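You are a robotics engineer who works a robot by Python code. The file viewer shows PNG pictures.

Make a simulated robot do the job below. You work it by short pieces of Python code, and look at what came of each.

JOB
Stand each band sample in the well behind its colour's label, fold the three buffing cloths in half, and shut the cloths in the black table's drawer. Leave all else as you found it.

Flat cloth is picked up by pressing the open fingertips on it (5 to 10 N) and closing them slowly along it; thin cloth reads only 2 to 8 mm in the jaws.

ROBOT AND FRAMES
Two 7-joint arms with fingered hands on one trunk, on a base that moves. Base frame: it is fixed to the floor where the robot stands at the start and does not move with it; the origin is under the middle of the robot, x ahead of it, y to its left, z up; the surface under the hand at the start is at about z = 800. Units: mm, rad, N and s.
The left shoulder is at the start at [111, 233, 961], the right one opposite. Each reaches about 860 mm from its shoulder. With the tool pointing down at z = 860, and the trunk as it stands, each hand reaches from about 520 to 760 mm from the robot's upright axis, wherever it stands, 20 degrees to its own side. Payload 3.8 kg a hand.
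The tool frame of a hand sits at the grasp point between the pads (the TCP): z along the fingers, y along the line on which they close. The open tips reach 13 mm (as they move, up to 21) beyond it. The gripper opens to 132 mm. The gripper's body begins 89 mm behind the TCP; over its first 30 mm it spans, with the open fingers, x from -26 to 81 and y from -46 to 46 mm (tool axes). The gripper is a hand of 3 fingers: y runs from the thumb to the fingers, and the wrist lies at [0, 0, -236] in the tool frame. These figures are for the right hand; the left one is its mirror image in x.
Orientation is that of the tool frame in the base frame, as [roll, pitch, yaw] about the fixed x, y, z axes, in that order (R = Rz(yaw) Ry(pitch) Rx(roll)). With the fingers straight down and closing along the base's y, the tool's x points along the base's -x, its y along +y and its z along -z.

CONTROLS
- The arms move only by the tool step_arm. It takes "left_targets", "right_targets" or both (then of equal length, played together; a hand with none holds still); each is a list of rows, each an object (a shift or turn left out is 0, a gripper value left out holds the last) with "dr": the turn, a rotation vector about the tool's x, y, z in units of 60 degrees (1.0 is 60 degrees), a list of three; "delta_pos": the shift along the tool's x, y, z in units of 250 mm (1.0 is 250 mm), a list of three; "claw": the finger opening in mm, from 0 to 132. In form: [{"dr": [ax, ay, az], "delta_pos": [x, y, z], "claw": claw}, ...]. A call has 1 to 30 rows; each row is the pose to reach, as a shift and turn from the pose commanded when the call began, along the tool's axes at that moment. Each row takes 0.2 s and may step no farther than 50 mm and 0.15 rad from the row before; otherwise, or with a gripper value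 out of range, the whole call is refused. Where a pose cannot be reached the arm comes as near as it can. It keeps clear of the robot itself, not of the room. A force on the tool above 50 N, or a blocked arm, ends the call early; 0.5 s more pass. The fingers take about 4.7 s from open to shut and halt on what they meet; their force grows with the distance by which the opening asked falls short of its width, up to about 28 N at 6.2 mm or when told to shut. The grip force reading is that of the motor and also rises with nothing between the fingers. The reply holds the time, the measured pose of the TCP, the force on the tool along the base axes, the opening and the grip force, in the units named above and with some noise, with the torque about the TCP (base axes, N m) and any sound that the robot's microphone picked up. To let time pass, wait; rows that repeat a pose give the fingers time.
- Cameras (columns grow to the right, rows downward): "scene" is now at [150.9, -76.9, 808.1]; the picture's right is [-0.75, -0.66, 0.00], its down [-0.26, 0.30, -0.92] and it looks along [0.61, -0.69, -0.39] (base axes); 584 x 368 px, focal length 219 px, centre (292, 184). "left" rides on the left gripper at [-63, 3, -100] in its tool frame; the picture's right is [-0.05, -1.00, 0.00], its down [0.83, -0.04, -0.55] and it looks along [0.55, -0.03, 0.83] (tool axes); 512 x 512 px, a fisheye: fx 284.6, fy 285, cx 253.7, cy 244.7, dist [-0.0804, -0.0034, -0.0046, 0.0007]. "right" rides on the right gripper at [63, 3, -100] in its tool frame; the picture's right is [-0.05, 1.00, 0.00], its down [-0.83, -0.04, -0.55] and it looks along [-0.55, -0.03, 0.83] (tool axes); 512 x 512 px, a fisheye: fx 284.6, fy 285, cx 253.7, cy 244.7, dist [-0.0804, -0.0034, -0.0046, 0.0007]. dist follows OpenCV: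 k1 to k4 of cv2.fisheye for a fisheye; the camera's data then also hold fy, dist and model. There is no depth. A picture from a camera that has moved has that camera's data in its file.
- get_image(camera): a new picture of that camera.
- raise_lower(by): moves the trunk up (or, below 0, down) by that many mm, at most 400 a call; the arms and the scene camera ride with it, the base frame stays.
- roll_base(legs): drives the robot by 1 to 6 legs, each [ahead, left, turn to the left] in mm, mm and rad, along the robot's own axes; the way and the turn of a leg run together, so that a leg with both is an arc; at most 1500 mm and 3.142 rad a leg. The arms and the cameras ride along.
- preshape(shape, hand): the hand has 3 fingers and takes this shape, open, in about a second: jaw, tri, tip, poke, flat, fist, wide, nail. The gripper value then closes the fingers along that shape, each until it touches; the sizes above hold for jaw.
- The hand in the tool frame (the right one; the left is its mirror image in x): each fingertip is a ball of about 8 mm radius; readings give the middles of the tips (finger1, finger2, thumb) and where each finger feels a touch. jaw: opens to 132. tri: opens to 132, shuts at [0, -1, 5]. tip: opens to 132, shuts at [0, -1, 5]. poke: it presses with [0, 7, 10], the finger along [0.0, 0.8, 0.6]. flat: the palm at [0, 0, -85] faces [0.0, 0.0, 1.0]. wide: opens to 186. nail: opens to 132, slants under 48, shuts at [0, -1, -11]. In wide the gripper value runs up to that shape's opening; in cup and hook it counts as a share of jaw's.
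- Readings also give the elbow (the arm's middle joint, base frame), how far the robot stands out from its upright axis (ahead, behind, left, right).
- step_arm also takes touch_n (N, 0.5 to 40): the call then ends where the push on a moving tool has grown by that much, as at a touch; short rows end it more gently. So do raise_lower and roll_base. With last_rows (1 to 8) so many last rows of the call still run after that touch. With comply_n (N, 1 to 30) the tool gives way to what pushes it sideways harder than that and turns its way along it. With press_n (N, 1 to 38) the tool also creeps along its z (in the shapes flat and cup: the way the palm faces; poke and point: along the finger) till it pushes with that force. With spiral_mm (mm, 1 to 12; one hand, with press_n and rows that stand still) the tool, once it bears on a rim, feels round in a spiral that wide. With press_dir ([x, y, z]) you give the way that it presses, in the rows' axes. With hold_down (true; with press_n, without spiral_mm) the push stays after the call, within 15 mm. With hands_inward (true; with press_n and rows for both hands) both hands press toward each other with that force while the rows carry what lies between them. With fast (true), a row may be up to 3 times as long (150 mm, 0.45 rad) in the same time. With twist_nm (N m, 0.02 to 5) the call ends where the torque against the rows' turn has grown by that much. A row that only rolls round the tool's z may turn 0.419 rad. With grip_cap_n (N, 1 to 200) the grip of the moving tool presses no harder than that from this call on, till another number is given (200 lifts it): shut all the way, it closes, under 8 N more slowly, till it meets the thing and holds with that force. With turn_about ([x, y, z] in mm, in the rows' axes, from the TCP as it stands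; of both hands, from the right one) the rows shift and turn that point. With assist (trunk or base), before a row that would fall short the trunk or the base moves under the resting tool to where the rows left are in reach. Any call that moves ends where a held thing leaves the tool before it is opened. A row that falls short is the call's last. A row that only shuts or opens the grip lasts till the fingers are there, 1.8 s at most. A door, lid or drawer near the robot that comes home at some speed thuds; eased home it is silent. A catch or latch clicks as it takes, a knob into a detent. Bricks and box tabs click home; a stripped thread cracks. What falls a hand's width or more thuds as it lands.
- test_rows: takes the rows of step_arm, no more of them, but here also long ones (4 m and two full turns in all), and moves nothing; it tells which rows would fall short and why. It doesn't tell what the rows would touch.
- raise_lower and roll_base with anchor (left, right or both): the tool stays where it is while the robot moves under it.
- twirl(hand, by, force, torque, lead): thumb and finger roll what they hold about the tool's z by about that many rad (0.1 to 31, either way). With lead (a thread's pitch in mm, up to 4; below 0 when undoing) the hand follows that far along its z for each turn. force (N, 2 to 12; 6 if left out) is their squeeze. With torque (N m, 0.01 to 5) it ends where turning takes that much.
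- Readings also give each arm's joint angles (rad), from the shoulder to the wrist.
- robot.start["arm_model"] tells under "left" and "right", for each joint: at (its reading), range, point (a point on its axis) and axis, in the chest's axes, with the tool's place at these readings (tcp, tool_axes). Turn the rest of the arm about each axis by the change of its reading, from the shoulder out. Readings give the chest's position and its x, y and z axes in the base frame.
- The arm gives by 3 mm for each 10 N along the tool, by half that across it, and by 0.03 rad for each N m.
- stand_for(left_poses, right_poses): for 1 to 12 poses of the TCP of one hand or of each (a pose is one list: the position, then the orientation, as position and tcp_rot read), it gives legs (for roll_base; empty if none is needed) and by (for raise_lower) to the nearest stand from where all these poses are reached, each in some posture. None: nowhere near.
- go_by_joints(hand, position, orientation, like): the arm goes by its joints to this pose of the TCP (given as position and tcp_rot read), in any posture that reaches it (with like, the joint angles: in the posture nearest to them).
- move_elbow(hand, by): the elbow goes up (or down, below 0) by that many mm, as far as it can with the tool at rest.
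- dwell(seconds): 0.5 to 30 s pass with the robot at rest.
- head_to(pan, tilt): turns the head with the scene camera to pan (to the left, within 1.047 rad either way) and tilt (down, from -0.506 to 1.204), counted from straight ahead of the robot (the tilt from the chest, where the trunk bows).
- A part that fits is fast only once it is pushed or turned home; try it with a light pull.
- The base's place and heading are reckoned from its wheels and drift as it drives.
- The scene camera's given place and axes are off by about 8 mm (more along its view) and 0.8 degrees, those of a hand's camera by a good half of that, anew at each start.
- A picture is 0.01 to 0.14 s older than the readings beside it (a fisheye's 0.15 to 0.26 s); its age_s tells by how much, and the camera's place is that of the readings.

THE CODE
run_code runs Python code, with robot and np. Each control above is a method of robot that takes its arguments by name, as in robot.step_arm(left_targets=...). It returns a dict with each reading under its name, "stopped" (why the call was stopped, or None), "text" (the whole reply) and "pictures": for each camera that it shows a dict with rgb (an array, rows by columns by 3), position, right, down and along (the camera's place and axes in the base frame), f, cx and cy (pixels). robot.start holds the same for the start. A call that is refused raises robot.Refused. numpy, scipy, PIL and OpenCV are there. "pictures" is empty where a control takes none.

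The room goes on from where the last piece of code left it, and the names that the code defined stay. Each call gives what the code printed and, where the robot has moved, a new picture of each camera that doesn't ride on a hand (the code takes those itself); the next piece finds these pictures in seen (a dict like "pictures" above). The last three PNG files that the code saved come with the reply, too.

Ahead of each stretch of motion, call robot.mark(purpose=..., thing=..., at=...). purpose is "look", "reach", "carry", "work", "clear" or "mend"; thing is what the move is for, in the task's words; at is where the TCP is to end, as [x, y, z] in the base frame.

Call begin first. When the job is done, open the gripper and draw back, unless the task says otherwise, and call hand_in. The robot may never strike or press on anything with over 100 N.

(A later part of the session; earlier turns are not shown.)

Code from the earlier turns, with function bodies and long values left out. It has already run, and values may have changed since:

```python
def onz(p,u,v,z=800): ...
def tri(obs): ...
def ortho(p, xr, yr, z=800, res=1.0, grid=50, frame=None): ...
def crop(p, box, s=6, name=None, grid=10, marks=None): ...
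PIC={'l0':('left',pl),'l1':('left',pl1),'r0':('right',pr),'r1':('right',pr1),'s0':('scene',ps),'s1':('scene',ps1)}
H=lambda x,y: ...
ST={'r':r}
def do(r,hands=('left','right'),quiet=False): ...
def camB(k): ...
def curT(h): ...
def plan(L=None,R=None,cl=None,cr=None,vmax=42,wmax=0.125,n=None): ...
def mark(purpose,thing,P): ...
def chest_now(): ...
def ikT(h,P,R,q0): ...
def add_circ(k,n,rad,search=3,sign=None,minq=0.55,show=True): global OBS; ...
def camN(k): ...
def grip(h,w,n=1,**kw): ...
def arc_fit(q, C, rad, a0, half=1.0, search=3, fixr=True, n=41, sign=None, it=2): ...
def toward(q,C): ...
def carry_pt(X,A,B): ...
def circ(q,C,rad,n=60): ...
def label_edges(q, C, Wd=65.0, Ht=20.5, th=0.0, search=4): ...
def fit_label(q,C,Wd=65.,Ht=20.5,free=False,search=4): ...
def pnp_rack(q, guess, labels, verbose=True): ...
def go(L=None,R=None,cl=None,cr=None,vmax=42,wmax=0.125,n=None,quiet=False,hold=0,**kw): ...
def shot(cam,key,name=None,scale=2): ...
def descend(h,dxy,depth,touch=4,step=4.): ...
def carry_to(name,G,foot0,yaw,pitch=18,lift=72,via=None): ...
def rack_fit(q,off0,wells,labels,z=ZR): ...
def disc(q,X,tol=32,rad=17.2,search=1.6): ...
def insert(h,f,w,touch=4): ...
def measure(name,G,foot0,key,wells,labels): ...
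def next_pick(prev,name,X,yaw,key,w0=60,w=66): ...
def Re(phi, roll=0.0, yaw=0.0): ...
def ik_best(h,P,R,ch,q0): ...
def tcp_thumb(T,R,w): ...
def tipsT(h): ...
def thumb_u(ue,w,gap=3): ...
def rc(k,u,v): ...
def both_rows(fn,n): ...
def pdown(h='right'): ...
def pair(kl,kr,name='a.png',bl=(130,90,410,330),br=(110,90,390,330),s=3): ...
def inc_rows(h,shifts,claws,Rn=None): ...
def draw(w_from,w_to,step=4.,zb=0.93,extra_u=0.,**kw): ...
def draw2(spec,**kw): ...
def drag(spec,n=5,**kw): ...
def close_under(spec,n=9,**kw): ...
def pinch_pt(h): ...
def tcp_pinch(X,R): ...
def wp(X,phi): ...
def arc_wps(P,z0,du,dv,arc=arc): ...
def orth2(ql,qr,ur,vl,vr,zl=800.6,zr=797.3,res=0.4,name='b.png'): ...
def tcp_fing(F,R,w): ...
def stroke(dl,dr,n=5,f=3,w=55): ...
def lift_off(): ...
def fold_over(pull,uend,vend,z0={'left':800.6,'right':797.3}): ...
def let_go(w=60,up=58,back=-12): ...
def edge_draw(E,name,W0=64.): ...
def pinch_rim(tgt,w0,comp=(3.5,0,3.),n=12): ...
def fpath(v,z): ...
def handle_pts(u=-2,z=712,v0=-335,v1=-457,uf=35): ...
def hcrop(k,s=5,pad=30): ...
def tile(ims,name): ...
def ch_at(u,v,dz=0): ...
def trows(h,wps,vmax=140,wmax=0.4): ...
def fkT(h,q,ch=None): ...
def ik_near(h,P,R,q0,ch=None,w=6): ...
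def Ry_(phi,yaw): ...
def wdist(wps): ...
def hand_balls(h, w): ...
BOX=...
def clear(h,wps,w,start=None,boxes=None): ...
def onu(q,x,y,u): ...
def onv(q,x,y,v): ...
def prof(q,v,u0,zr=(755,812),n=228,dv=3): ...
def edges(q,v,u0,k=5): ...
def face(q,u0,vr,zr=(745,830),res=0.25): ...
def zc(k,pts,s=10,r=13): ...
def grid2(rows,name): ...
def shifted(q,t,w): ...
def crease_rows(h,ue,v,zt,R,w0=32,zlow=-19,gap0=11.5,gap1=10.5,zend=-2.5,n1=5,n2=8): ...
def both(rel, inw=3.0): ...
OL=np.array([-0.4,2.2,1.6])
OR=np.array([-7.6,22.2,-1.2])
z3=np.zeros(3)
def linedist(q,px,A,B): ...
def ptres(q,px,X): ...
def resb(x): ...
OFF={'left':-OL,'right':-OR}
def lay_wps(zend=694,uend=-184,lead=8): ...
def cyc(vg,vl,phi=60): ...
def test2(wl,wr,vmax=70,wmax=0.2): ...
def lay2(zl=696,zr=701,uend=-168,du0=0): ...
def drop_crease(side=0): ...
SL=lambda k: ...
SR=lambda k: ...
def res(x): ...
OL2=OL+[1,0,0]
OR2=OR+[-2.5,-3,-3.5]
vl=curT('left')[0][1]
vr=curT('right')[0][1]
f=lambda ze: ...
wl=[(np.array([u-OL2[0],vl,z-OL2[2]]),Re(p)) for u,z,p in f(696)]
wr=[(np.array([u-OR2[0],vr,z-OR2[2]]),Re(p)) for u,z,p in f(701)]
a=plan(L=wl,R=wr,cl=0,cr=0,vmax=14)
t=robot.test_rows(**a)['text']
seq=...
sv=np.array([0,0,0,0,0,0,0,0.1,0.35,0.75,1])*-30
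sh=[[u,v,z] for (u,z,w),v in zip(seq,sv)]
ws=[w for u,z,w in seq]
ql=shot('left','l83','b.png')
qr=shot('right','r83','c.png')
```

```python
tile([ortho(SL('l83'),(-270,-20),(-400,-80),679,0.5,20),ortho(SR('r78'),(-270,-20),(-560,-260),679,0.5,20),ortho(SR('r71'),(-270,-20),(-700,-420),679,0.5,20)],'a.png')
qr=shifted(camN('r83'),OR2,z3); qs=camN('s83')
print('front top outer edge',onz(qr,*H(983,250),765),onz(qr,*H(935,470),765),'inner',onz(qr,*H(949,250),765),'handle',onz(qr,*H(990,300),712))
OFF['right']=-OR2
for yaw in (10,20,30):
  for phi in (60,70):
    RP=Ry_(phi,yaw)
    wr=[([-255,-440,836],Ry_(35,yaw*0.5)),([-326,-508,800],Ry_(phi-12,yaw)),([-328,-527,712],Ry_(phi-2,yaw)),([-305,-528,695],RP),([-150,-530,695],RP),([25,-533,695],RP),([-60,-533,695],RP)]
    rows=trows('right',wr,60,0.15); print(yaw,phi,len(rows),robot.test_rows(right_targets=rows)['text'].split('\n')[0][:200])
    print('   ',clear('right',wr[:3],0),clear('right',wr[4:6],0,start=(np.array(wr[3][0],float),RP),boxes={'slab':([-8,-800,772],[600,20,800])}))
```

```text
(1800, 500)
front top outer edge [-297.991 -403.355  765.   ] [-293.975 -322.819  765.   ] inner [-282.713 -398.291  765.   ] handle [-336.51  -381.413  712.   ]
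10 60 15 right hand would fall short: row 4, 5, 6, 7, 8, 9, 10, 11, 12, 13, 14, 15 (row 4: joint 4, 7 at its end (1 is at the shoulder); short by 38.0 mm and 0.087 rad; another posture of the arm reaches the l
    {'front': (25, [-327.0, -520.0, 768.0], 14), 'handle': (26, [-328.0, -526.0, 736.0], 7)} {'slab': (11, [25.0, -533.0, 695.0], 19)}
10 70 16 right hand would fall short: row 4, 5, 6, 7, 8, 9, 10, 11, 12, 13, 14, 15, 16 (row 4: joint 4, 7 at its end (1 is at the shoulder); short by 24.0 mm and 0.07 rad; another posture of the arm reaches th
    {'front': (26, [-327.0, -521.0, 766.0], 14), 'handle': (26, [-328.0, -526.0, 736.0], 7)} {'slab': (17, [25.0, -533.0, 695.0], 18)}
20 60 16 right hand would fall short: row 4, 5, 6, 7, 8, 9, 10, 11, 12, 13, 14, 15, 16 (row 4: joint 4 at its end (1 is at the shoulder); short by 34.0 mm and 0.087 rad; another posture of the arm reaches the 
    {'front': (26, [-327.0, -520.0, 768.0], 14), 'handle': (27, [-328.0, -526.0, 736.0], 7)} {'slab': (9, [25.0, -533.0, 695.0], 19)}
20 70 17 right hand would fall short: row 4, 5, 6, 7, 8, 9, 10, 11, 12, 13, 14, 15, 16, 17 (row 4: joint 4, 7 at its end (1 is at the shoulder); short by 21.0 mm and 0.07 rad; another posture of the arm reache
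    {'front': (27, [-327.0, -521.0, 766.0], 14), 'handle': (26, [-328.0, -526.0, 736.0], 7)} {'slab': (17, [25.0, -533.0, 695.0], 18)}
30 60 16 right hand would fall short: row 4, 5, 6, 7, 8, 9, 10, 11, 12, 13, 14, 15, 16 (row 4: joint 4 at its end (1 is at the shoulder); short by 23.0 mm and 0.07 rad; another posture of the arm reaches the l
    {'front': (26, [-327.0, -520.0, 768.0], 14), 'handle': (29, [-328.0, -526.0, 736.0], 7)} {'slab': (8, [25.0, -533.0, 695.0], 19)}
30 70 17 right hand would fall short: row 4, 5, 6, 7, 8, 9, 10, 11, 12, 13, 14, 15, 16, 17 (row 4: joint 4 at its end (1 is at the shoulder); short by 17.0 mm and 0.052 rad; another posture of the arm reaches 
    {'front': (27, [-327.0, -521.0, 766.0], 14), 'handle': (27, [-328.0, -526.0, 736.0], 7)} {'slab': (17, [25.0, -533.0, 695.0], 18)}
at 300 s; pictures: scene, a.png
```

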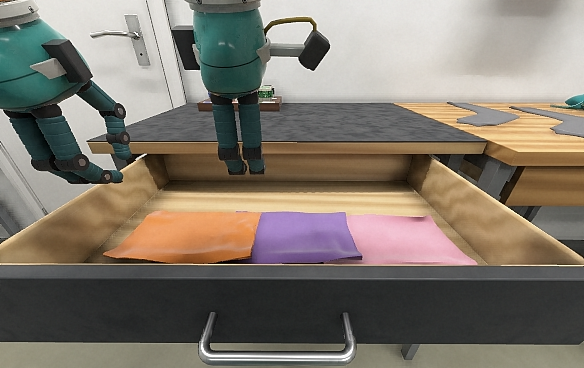

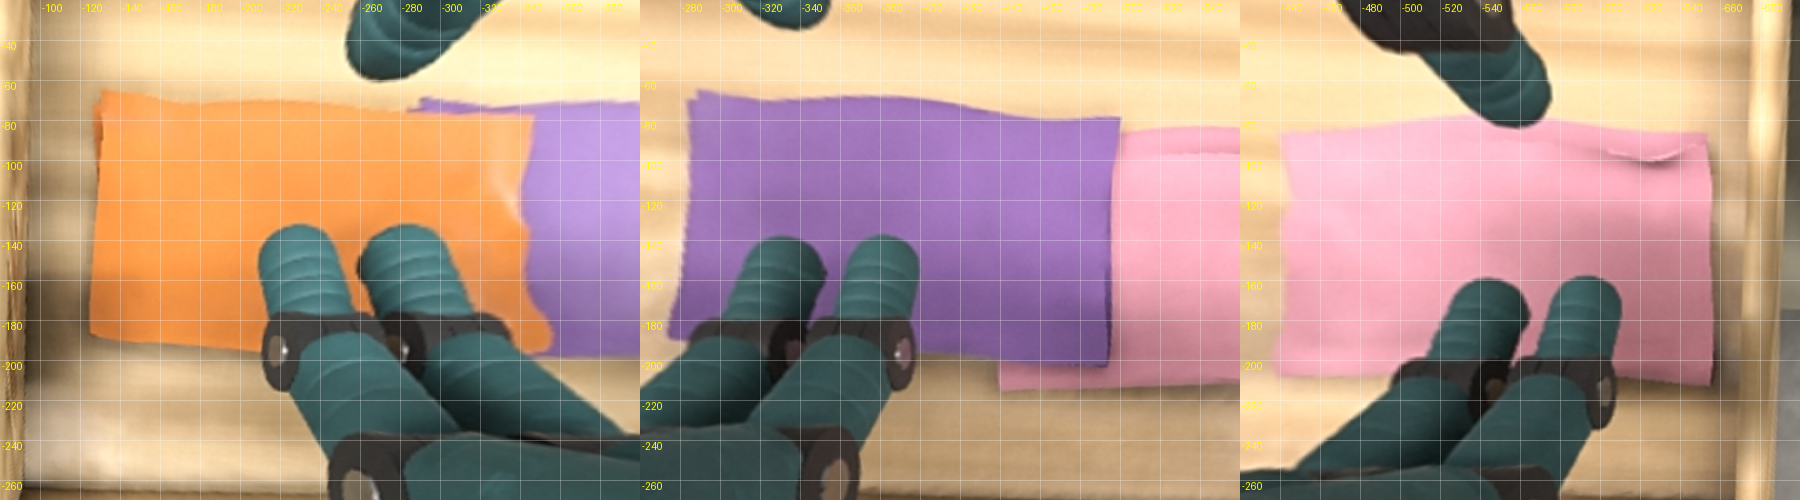

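```python
OFF['left']=-OL2; best={}
BOX['front']=([-297,-728,658],[-279,-62,766]); BOX['handle']=([-340,-461,706],[-295,-321,718])
for yaw in (-35,-50):
  for phc in (55,70):
    for vp in (-275,):
      RP=Ry_(70,-20)
      wl=[([-245,-180,826],Ry_(phc*0.75,yaw*0.75)),([-322,-205,803],Ry_(phc,yaw)),([-332,vp+12,725],Ry_(70,yaw*0.7)),([-316,vp,697],RP),([-150,vp-3,695],RP),([20,vp-7,695],RP),([-90,vp-5,700],RP)]
      rows=trows('left',wl,60,0.15); best[(yaw,phc)]=wl; print(yaw,phc,len(rows),robot.test_rows(left_targets=rows)['text'].split('\n')[0][:200])
      print('   ',clear('left',wl[:4],10),clear('left',wl[4:6],0,start=(np.array(wl[3][0],float),RP),boxes={'slab':([-3,-800,772],[600,20,800])}))
```

```text
-35 55 18 left hand would fall short: row 4, 5, 6, 7, 8, 9, 10, 11, 12 (row 4: joint 4 at its end (1 is at the shoulder); short by 19.0 mm and 0.14 rad; another posture of the arm reaches the last pose; with as
    {'front': (2, [-316.0, -275.0, 697.0], 14), 'fwall': (22, [-316.0, -275.0, 697.0], 14), 'floor': (39, [-316.0, -275.0, 697.0], 7), 'handle': (34, [-321.0, -273.0, 703.0], 0)} {'slab': (11, [20.0, -282.0, 695.0], 18)}
-35 70 19 left hand would fall short: row 4, 5, 6, 7, 8, 9, 10, 11, 12 (row 4: joint 4 at its end (1 is at the shoulder); short by 14.0 mm and 0.122 rad; another posture of the arm reaches the last pose; with a
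    {'front': (2, [-316.0, -275.0, 697.0], 14), 'fwall': (22, [-316.0, -275.0, 697.0], 14), 'floor': (39, [-316.0, -275.0, 697.0], 7), 'handle': (34, [-321.0, -273.0, 704.0], 0)} {'slab': (11, [20.0, -282.0, 695.0], 18)}
-50 55 21 left hand would fall short: row 5, 6, 7, 8, 9, 10, 11, 12, 13, 14 (row 5: joint 4 at its end (1 is at the shoulder); short by 8.0 mm and 0.052 rad; another posture of the arm reaches the last pose; wi
    {'front': (2, [-316.0, -275.0, 697.0], 14), 'fwall': (22, [-316.0, -275.0, 697.0], 14), 'floor': (39, [-316.0, -275.0, 697.0], 7), 'handle': (34, [-321.0, -273.0, 703.0], 0)} {'slab': (11, [20.0, -282.0, 695.0], 18)}
-50 70 22 left hand would fall short: row 5, 6, 7, 8, 9, 10, 11, 12, 13, 14, 15 (row 5: joint 4 at its end (1 is at the shoulder); short by 9.0 mm and 0.07 rad; another posture of the arm reaches the last pose;
    {'front': (2, [-316.0, -275.0, 697.0], 14), 'fwall': (22, [-316.0, -275.0, 697.0], 14), 'floor': (39, [-316.0, -275.0, 697.0], 7), 'handle': (34, [-321.0, -273.0, 703.0], 0)} {'slab': (11, [20.0, -282.0, 695.0], 18)}
at 300 s; pictures: scene
```

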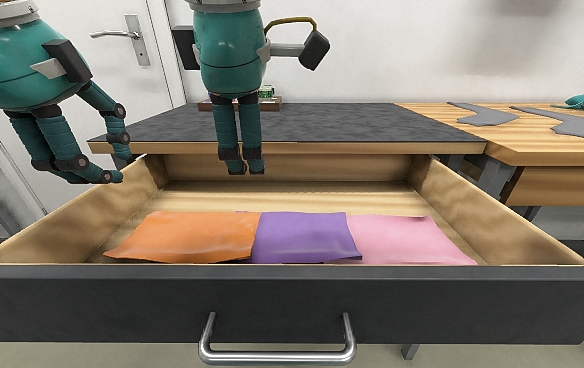

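```python
SH=fkT('left',np.array(ST['r']['left_joint angles']))[2][1]; print(SH)
for yc in (-45,-55):
  for vc in (-150,-180):
    for vp in (-270,):
      RP=Ry_(80,-12)
      wl=[([-205,vc-5,830],Ry_(48,yc*0.7)),([-285,vc,826],Ry_(76,yc)),([-333,vc-8,780],Ry_(84,yc*0.85)),([-336,(vc+vp)/2-10,720],Ry_(82,yc*0.55)),([-318,vp,699],RP),([-150,vp-3,698],RP),([20,vp-7,698],RP),([-90,vp-5,700],RP)]
      rows=trows('left',wl,60,0.15); best[(yc,vc)]=wl; print(yc,vc,round(wdist(wl)),len(rows),robot.test_rows(left_targets=rows)['text'].split('\n')[0][:200])
      print('   ',clear('left',wl[:4],10),clear('left',wl[5:7],0,start=(np.array(wl[4][0],float),RP),boxes={'slab':([-3,-800,772],[600,20,800])}))
```

```text
[-562.283 -159.794 1082.521]
-45 -150 247 23 every row is in reach
    {'front': (17, [-330.0, -156.0, 789.0], 7), 'fwall': (34, [-285.0, -150.0, 826.0], 9)} {'slab': (14, [20.0, -277.0, 698.0], 18)}
-45 -180 235 23 left hand would fall short: row 7 (row 7: joint 4 at its end (1 is at the shoulder); short by 13.0 mm and 0.087 rad; another posture of the arm reaches the last pose; with assist the robot looks for a
    {'front': (17, [-329.0, -185.0, 791.0], 7), 'fwall': (34, [-285.0, -180.0, 826.0], 9)} {'slab': (14, [20.0, -277.0, 698.0], 18)}
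-55 -150 263 25 every row is in reach
    {'front': (14, [-314.0, -152.0, 809.0], 9), 'fwall': (32, [-281.0, -150.0, 826.0], 11), 'lwall': (37, [-260.0, -151.0, 828.0], 11)} {'slab': (14, [20.0, -277.0, 698.0], 18)}
-55 -180 254 25 every row is in reach
    {'front': (15, [-313.0, -182.0, 810.0], 9), 'fwall': (32, [-279.0, -180.0, 827.0], 11)} {'slab': (14, [20.0, -277.0, 698.0], 18)}
at 300 s; pictures: scene
```

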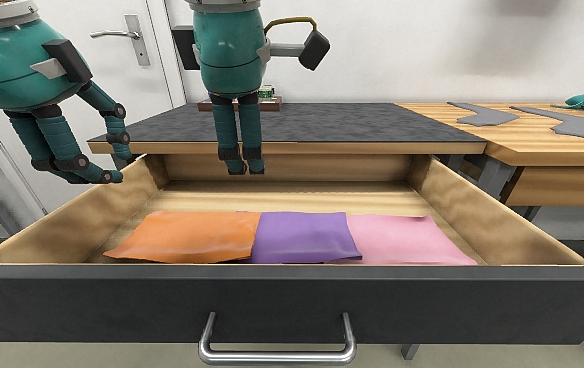

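```python
yc,vc,vp=-55,-138,-270; RP=Ry_(80,-12)
wl=[([-205,vc-12,832],Ry_(48,yc*0.7)),([-287,vc,829],Ry_(76,yc)),([-335,vc-8,781],Ry_(84,yc*0.85)),([-337,(vc+vp)/2-10,720],Ry_(82,yc*0.55)),([-322,vp,699],RP)]
print(round(wdist(wl)),clear('left',wl,24))
a=plan(L=wl,cl=0,vmax=42,wmax=0.135); n=len(a['left_targets']); print(n)
for i,row in enumerate(a['left_targets']): row['claw']=float(max(0,24-3*(i+1)))
t=robot.test_rows(**a)['text']; print(t)
if 'fall short' not in t and n<=30:
    mark('reach',"black table's drawer",[-322,vp,699])
    r=do(robot.step_arm(**a)); r=do(robot.dwell(seconds=0.5),quiet=True); print(r['left_fingertips'])
    ql=shot('left','l84','b.png')
```

```text
264 {'front': (8, [-322.0, -270.0, 699.0], 14), 'fwall': (28, [-322.0, -270.0, 699.0], 14), 'lwall': (35, [-267.0, -139.0, 830.0], 9)}
19
every row is in reach
left fingertips at the last pose, as now bent (base frame): [[-47.0, -183.0, 678.0], [-58.0, -204.0, 678.0], [-46.0, -197.0, 720.0]]
t 305.1 stopped: None
  left T [-321.6 -269.9  699.6] rot [-1.747  0.    -2.052] F [0.0, 1.3, 0.1] M [0.01, 0.06, -0.26] w 0.0 gf 3.5 q [-0.46 -0.04 -0.31  2.13 -0.75  0.15 -2.59] el [-822. -181.  858.]
  right T [-151.6 -362.6  833.5] rot [-2.798  0.    -1.85 ] F [-0.5, 0.4, -0.2] M [-0.07, -0.09, -0.01] w 27.4 gf 0.1 q [ 2.36  0.55 -1.89  1.82 -1.67  1.05  1.8 ] el [-255. -619. 1208.]
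  >> left joints allow a turn about the tool's z of: [0.349, -6.283]
[[-12.2, 4.4, 4.7], [11.9, 4.4, 3.8], [-0.5, -4.2, 3.0]]
at 306 s; pictures: scene, b.png
```

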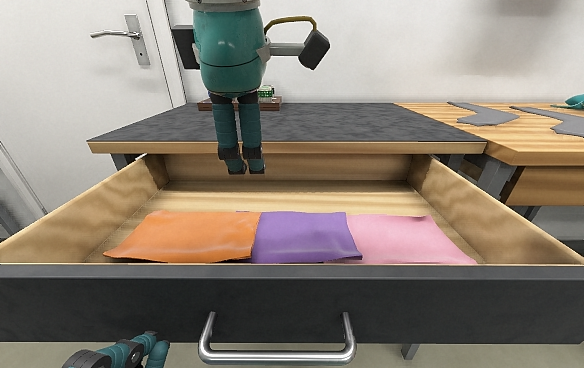

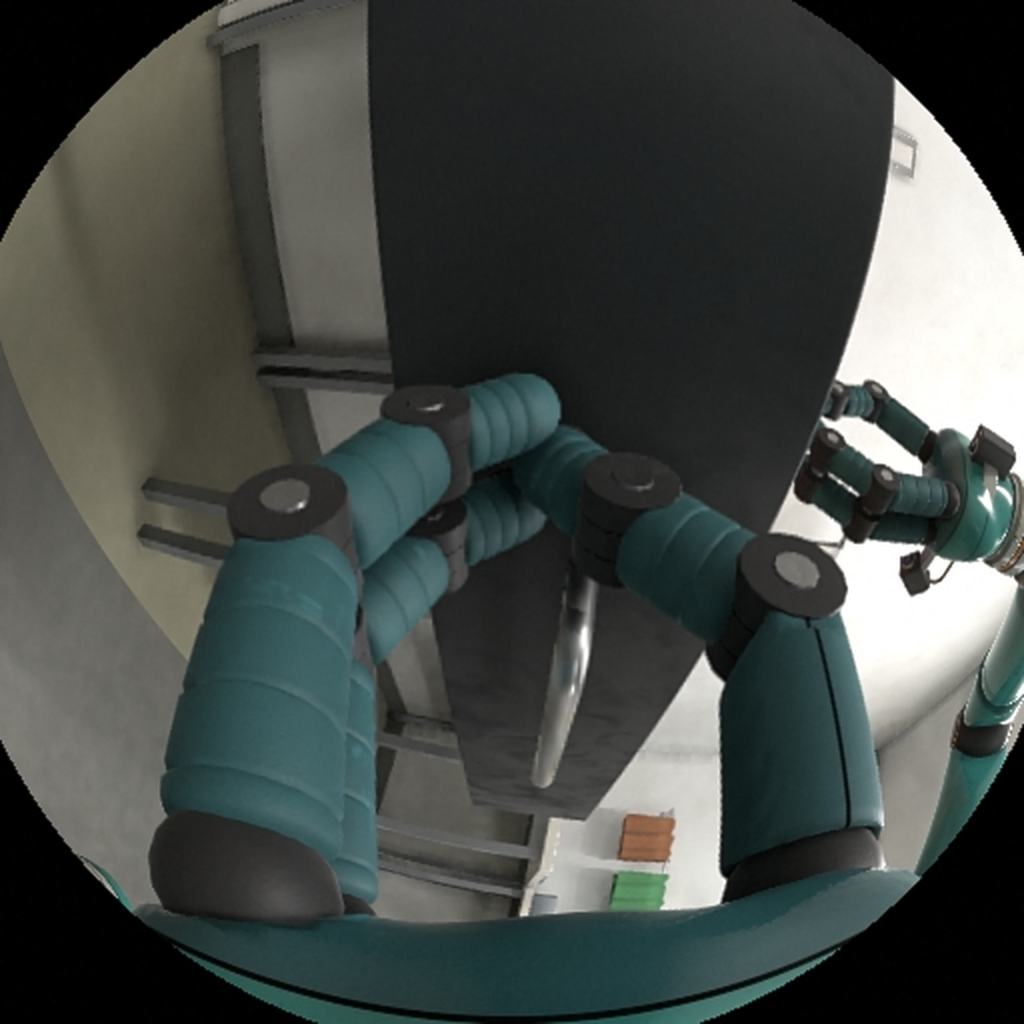

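```python
s=np.cumsum([5,6,6,7,9,12,16,20,24,26,26,26,26,25,23,20,15,10,6,3]); print(s[-1])
rows=inc_rows('left',[[a,-0.022*a,0] for a in s],[0]*len(s))
t=robot.test_rows(left_targets=rows+inc_rows('left',[[350,-7.7,0],[320,-7,0],[280,-6,0],[240,-6,0]],[0]*4))['text']; print(t)
if 'fall short' not in t:
    mark('work',"black table's drawer",[21,-277,699])
    r=do(robot.step_arm(left_targets=rows)); print(r['left_fingertips'],r.get('left_touch'))
    ql=shot('left','l85','b.png'); qr=shot('right','r85','c.png')
```

```text
311
every row is in reach
left fingertips at the last pose, as now bent (base frame): [[185.0, -254.0, 694.0], [173.0, -275.0, 694.0], [179.0, -264.0, 702.0]]
t 310.1 stopped: None
  left T [ -16.6 -273.9  695.1] rot [-1.754 -0.002 -2.04 ] F [-11.6, 7.1, -3.1] M [-0.02, 0.11, -0.02] w 0.0 gf 28.1 q [ 0.52  0.17 -0.21  1.58 -0.5  -0.27 -2.48] el [-524. -125.  758.]
  right T [-151.9 -362.5  834. ] rot [-2.798  0.    -1.85 ] F [-0.4, 0.4, -0.1] M [-0.07, -0.07, -0.01] w 27.4 gf 0.1 q [ 2.37  0.55 -1.89  1.82 -1.67  1.05  1.8 ] el [-255. -619. 1208.]
  >> left joints allow a turn about the tool's z of: [2.618, -2.618]
[[-12.4, 0.4, 1.3], [12.2, 1.7, 2.6], [0.2, 0.4, -1.8]] [[-12.4, -1.0, 5.0], None, None]
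at 310 s; pictures: scene, b.png, c.png
```

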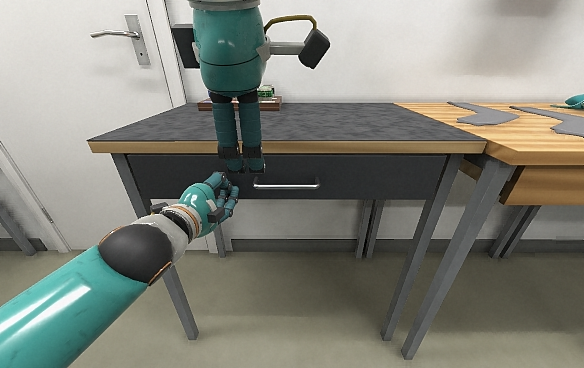

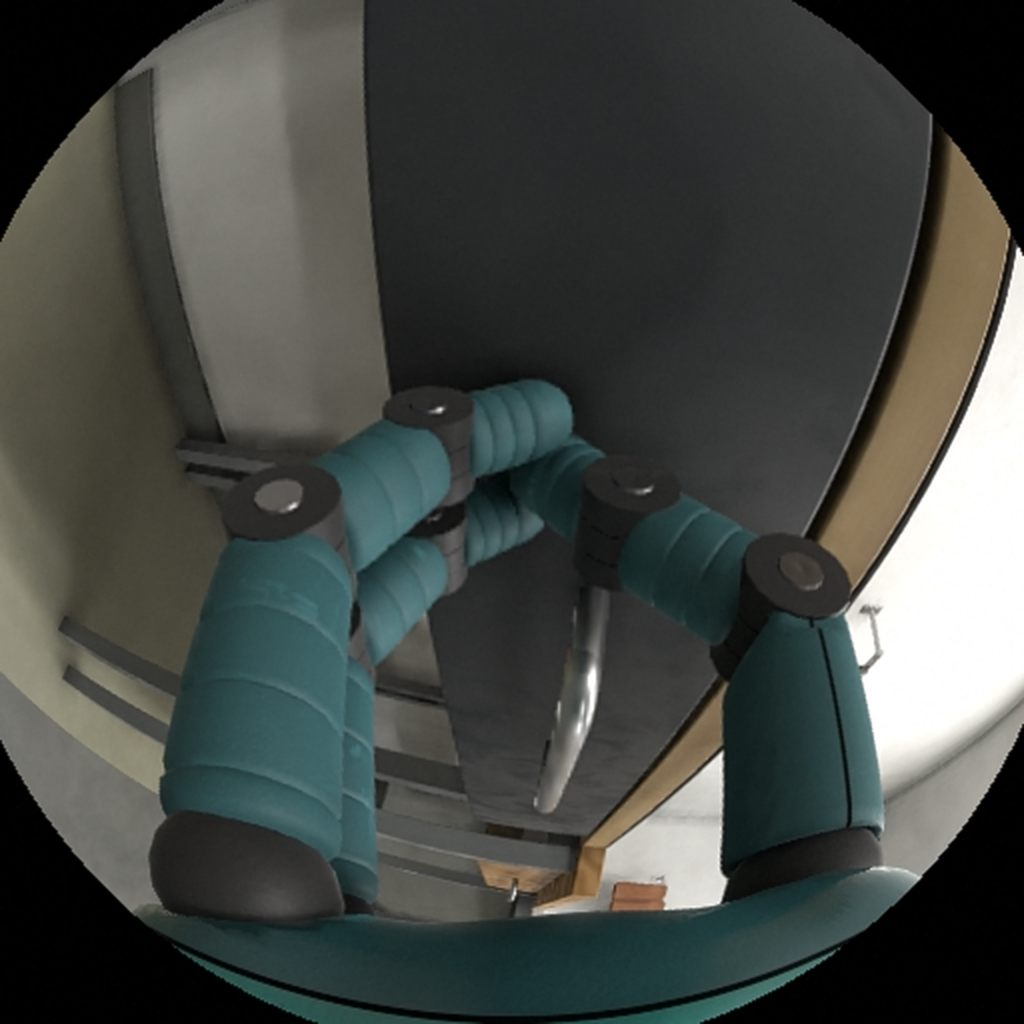

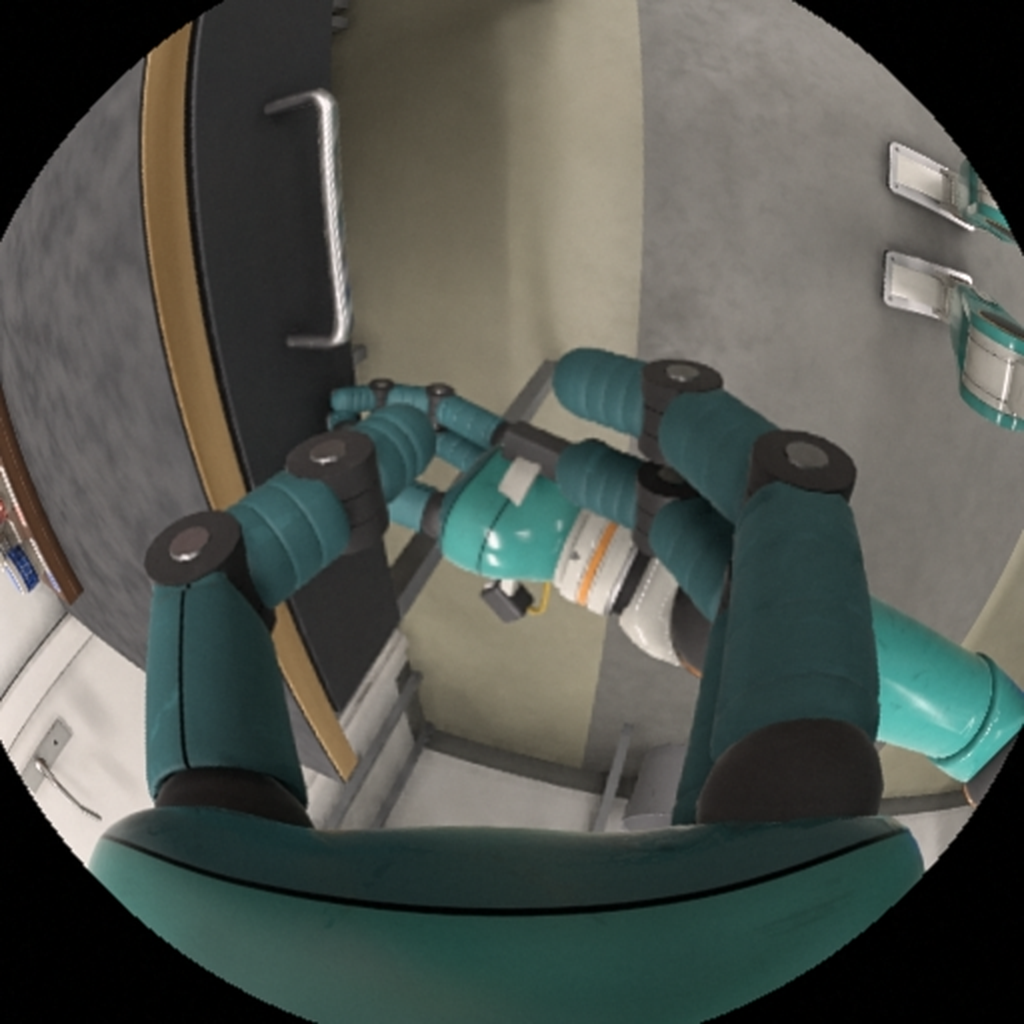

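```python
s=np.cumsum([4,5,5,5,4,4,4,3,3,3,3,3,3,3,3]); print(s[-1])
r=do(robot.step_arm(left_targets=inc_rows('left',[[a,0,0] for a in s],[0]*len(s)),touch_n=11)); print(r['left_fingertips'],r.get('left_touch')); print([l for l in r['text'].split('\n') if 'sound' in l or 'hear' in l])
ql=shot('left','l86','b.png'); qr=shot('right','r86','c.png')
```

```text
55
t 313.1 stopped: stopped in row 13 (left hand): the force on the tool changed by as much as was asked; the commanded pose now lies on the row's line, as far along as the tool got
  left T [  20.4 -274.1  691.9] rot [-1.761 -0.003 -2.033] F [-6.3, 3.3, -1.4] M [-0.01, 0.08, -0.17] w 0.0 gf 28.2 q [ 0.62  0.17 -0.19  1.45 -0.52 -0.25 -2.44] el [-488. -133.  764.]
  right T [-151.5 -362.8  833.9] rot [-2.798  0.    -1.85 ] F [-0.3, 0.3, 0.0] M [-0.04, -0.05, -0.01] w 27.4 gf 0.1 q [ 2.37  0.55 -1.89  1.82 -1.67  1.05  1.8 ] el [-255. -619. 1208.]
  >> left joints allow a turn about the tool's z of: [2.618, -2.967]
  >> heard: thud
  >> stopped in row 13 (left hand): the force on the tool changed by as much as was asked; the commanded pose now lies on the row's line, as far along as the tool got
[[-11.7, -0.2, 1.7], [11.8, 1.2, 3.3], [0.2, 0.2, 0.1]] None
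['heard: thud']
at 313 s; pictures: scene, b.png, c.png
```

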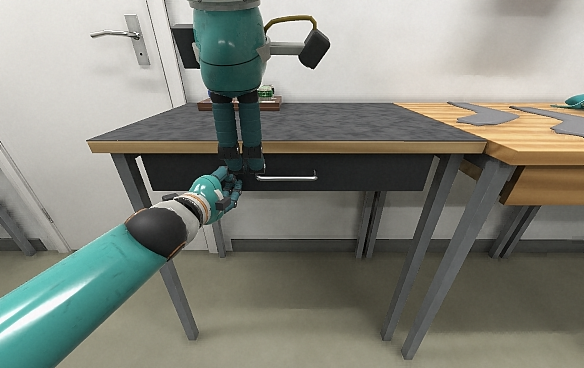

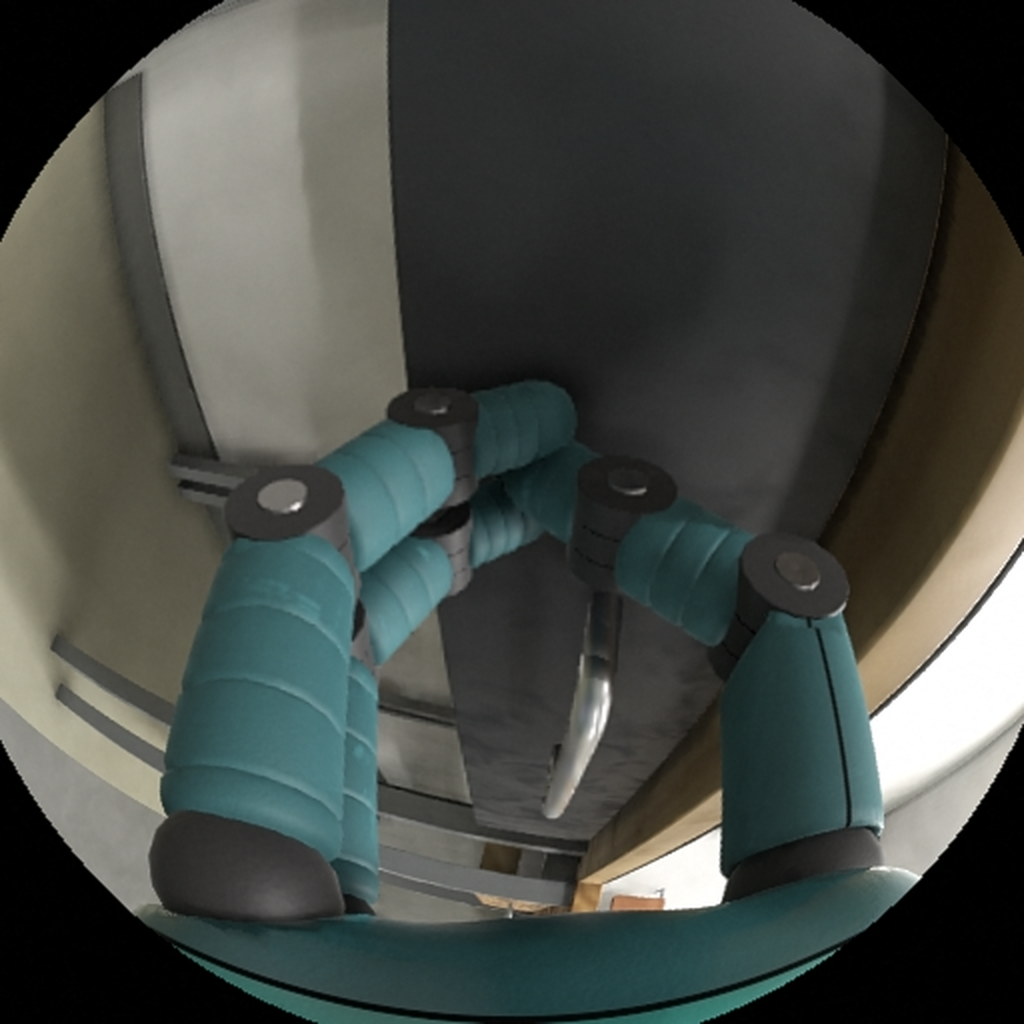

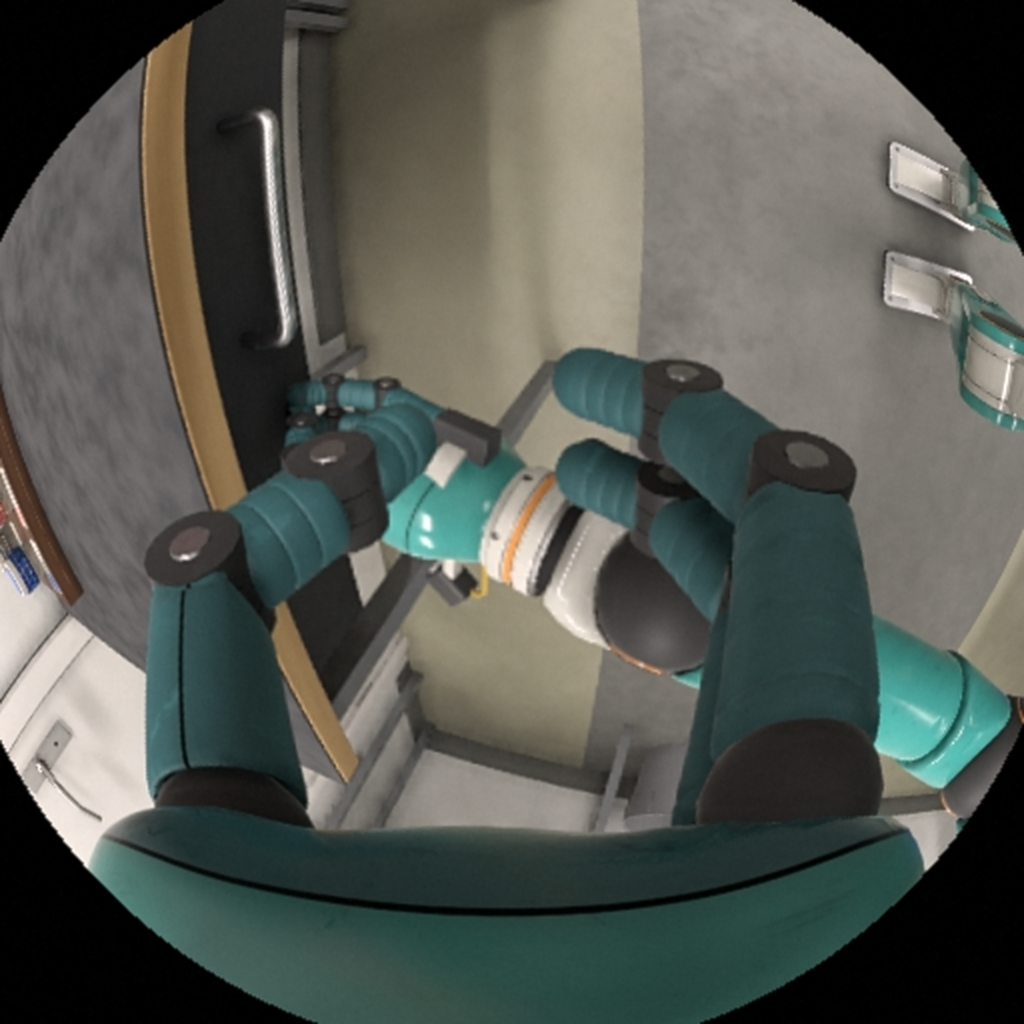

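```python
s=np.cumsum([5,9,15,21,24,24,20,14,8,4]); ws=[4,8,14,20,26,32,38,44,50,56]
mark('clear',"black table's drawer",curT('left')[0]+[-s[-1],0,0])
rl=inc_rows('left',[[-a,0,0] for a in s],ws); rr=inc_rows('right',[[0,0,0]]*len(s),np.linspace(31,58,len(s)))
r=do(robot.step_arm(left_targets=rl,right_targets=rr)); r=do(robot.dwell(seconds=0.6),quiet=True)
qs=shot('scene','s87','a.png'); ql=shot('left','l87','b.png'); qr=shot('right','r87','c.png')
```

```text
t 315.5 stopped: None
  left T [-121.2 -273.7  693.4] rot [-1.757 -0.002 -2.04 ] F [0.2, 1.2, 0.0] M [0.01, 0.06, -0.25] w 54.7 gf 0.1 q [ 0.21  0.13 -0.27  1.87 -0.6  -0.27 -2.49] el [-629. -124.  758.]
  right T [-151.3 -362.7  833.7] rot [-2.798  0.    -1.85 ] F [-0.4, 0.4, -0.1] M [-0.06, -0.07, -0.01] w 57.6 gf 0.1 q [ 2.37  0.55 -1.89  1.82 -1.67  1.05  1.8 ] el [-255. -619. 1208.]
  >> left joints allow a turn about the tool's z of: [2.618, -1.745]
  >> right joints allow a turn about the tool's z of: [1.222, -4.712]
at 316 s; pictures: scene, a.png, b.png, c.png
```

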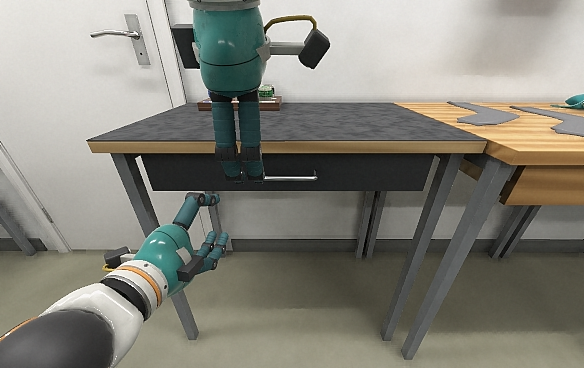

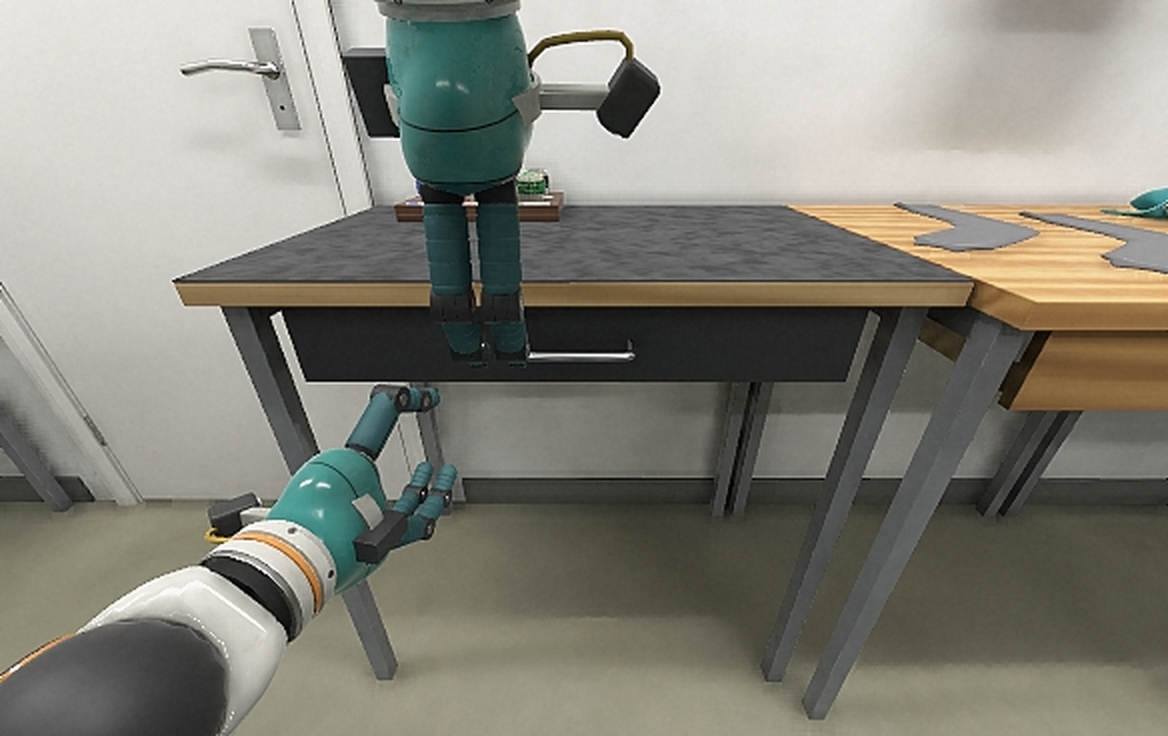

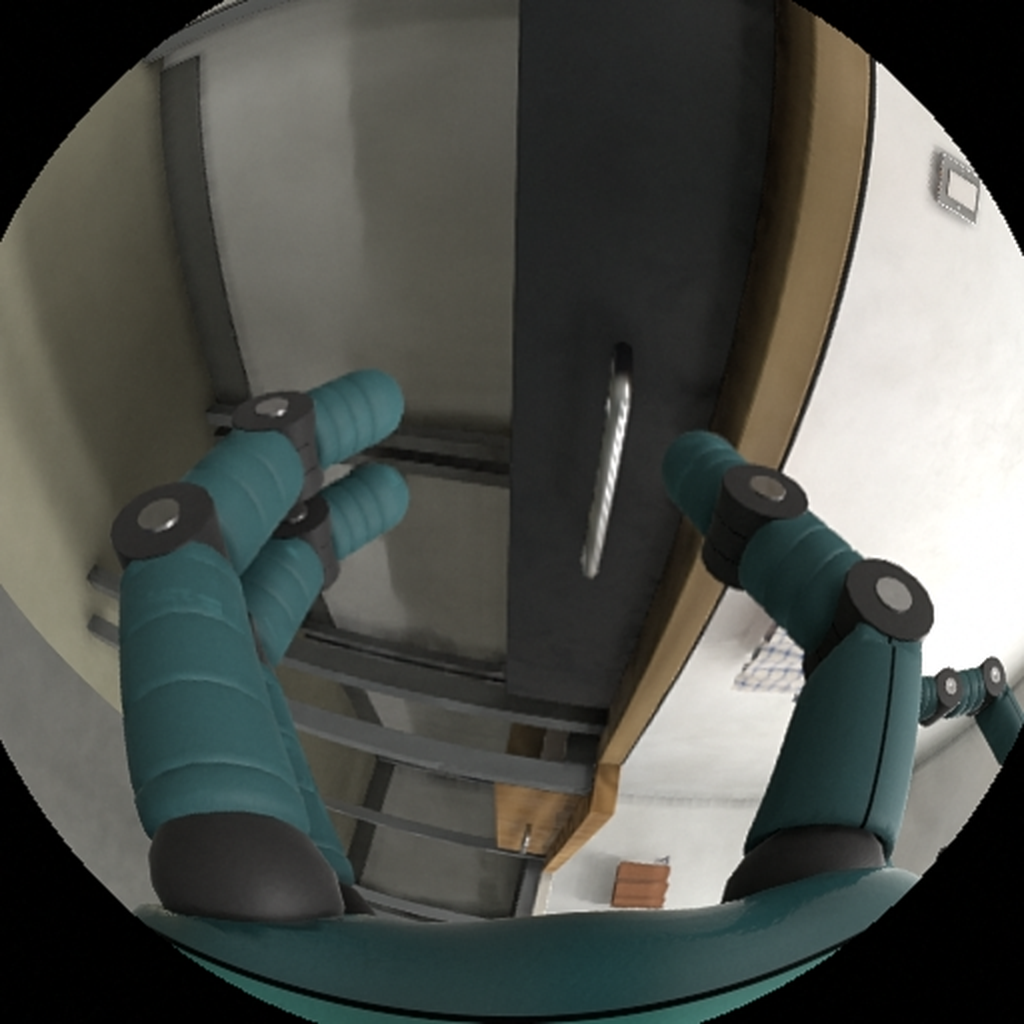

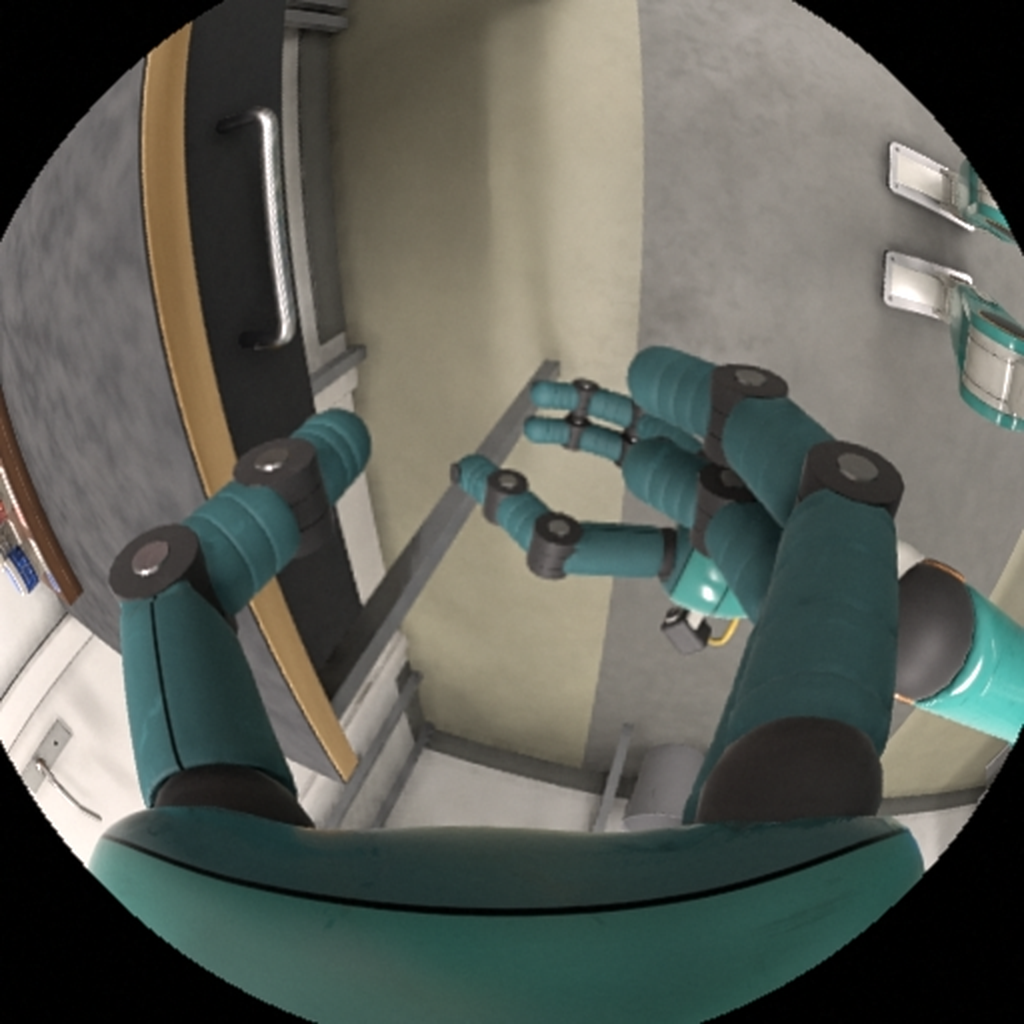

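```python
qs=camN('s87'); q0=camN('s61')
print('face bottom edge now',onz(qs,*H(700,381),658).round(1),'rim now',onz(qs,*H(700,281),800).round(1))
print('face bottom edge before',onz(q0,*H(500,457),658).round(1),'rim before',onz(q0,*H(375,341),800).round(1))
print('handle now',tri([(SL('l87'),*H(591,572)),(shifted(camN('r87'),OR2,z3),*H(265,118))]))
tile([crop(camN('r83'),(0,190,50,310),6,None,0),crop(camN('r87'),(0,190,50,310),6,None,0),crop(camN('l81'),(420,135,512,295),5,None,0).rotate(90,expand=True)],'a.png')
tile([crop(camN('s79') if 's79' in PIC else camN('s78'),(190,75,290,115),7,None,0),crop(qs,(190,75,290,115),7,None,0)],'b.png')
```

```text
face bottom edge now [  31.9 -550.6  658. ] rim now [ -21.1 -519.6  800. ]
face bottom edge before [  30.4 -592.8  658. ] rim before [ -16.3 -528.   800. ]
handle now (array([  -7.185, -450.635,  713.517]), [0.762485707728068, 0.7624857077281115])
(1400, 720)
(1400, 280)
at 316 s; pictures: a.png, b.png
```

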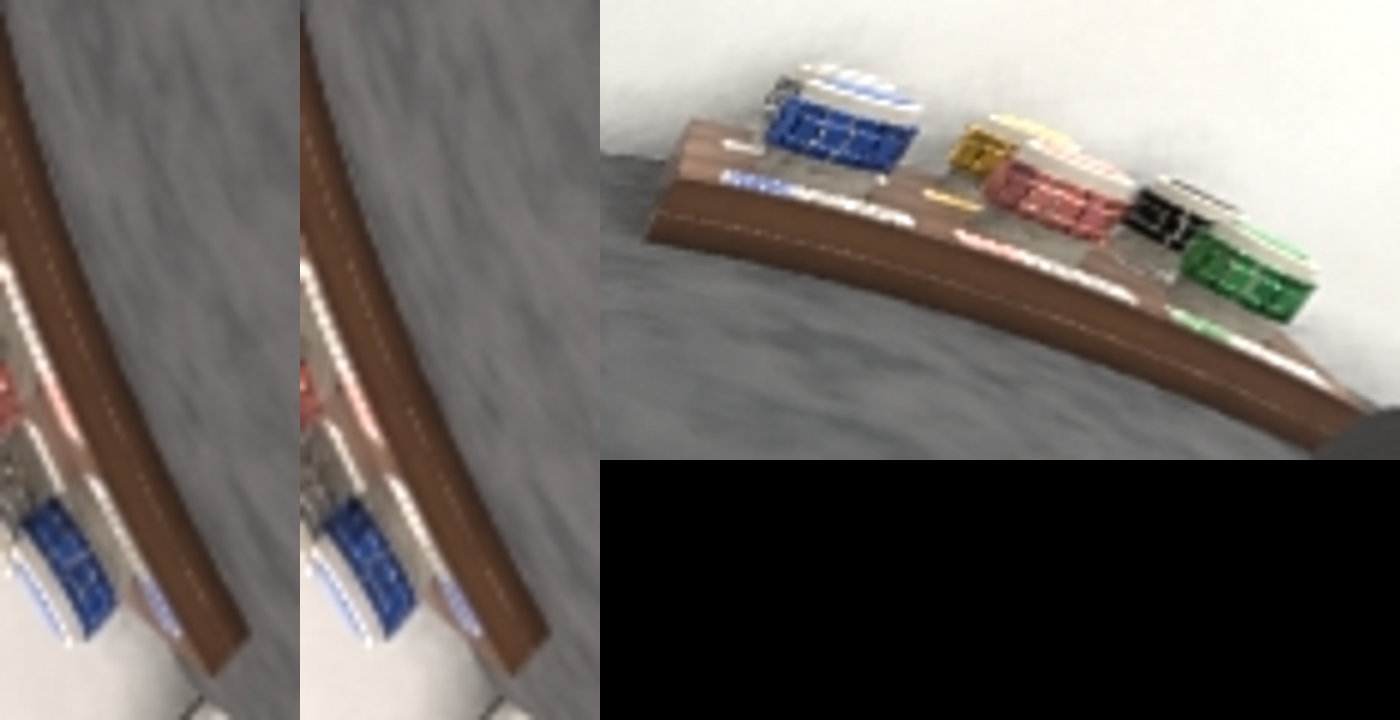

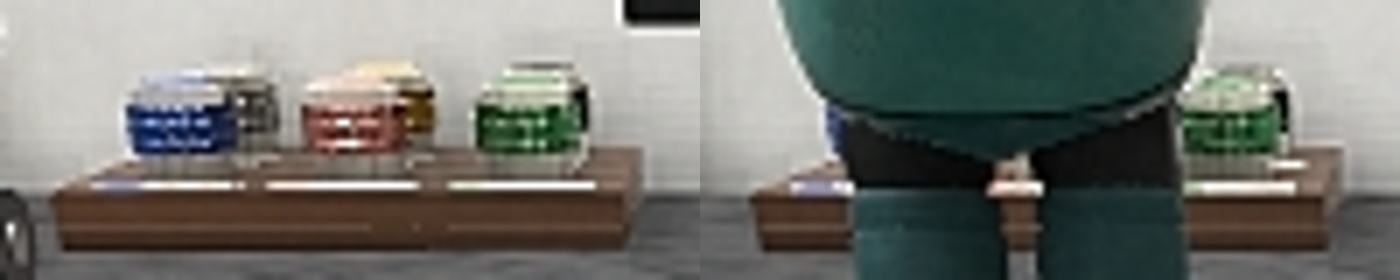

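Request:
hand_in()

```text
Handed in.
```

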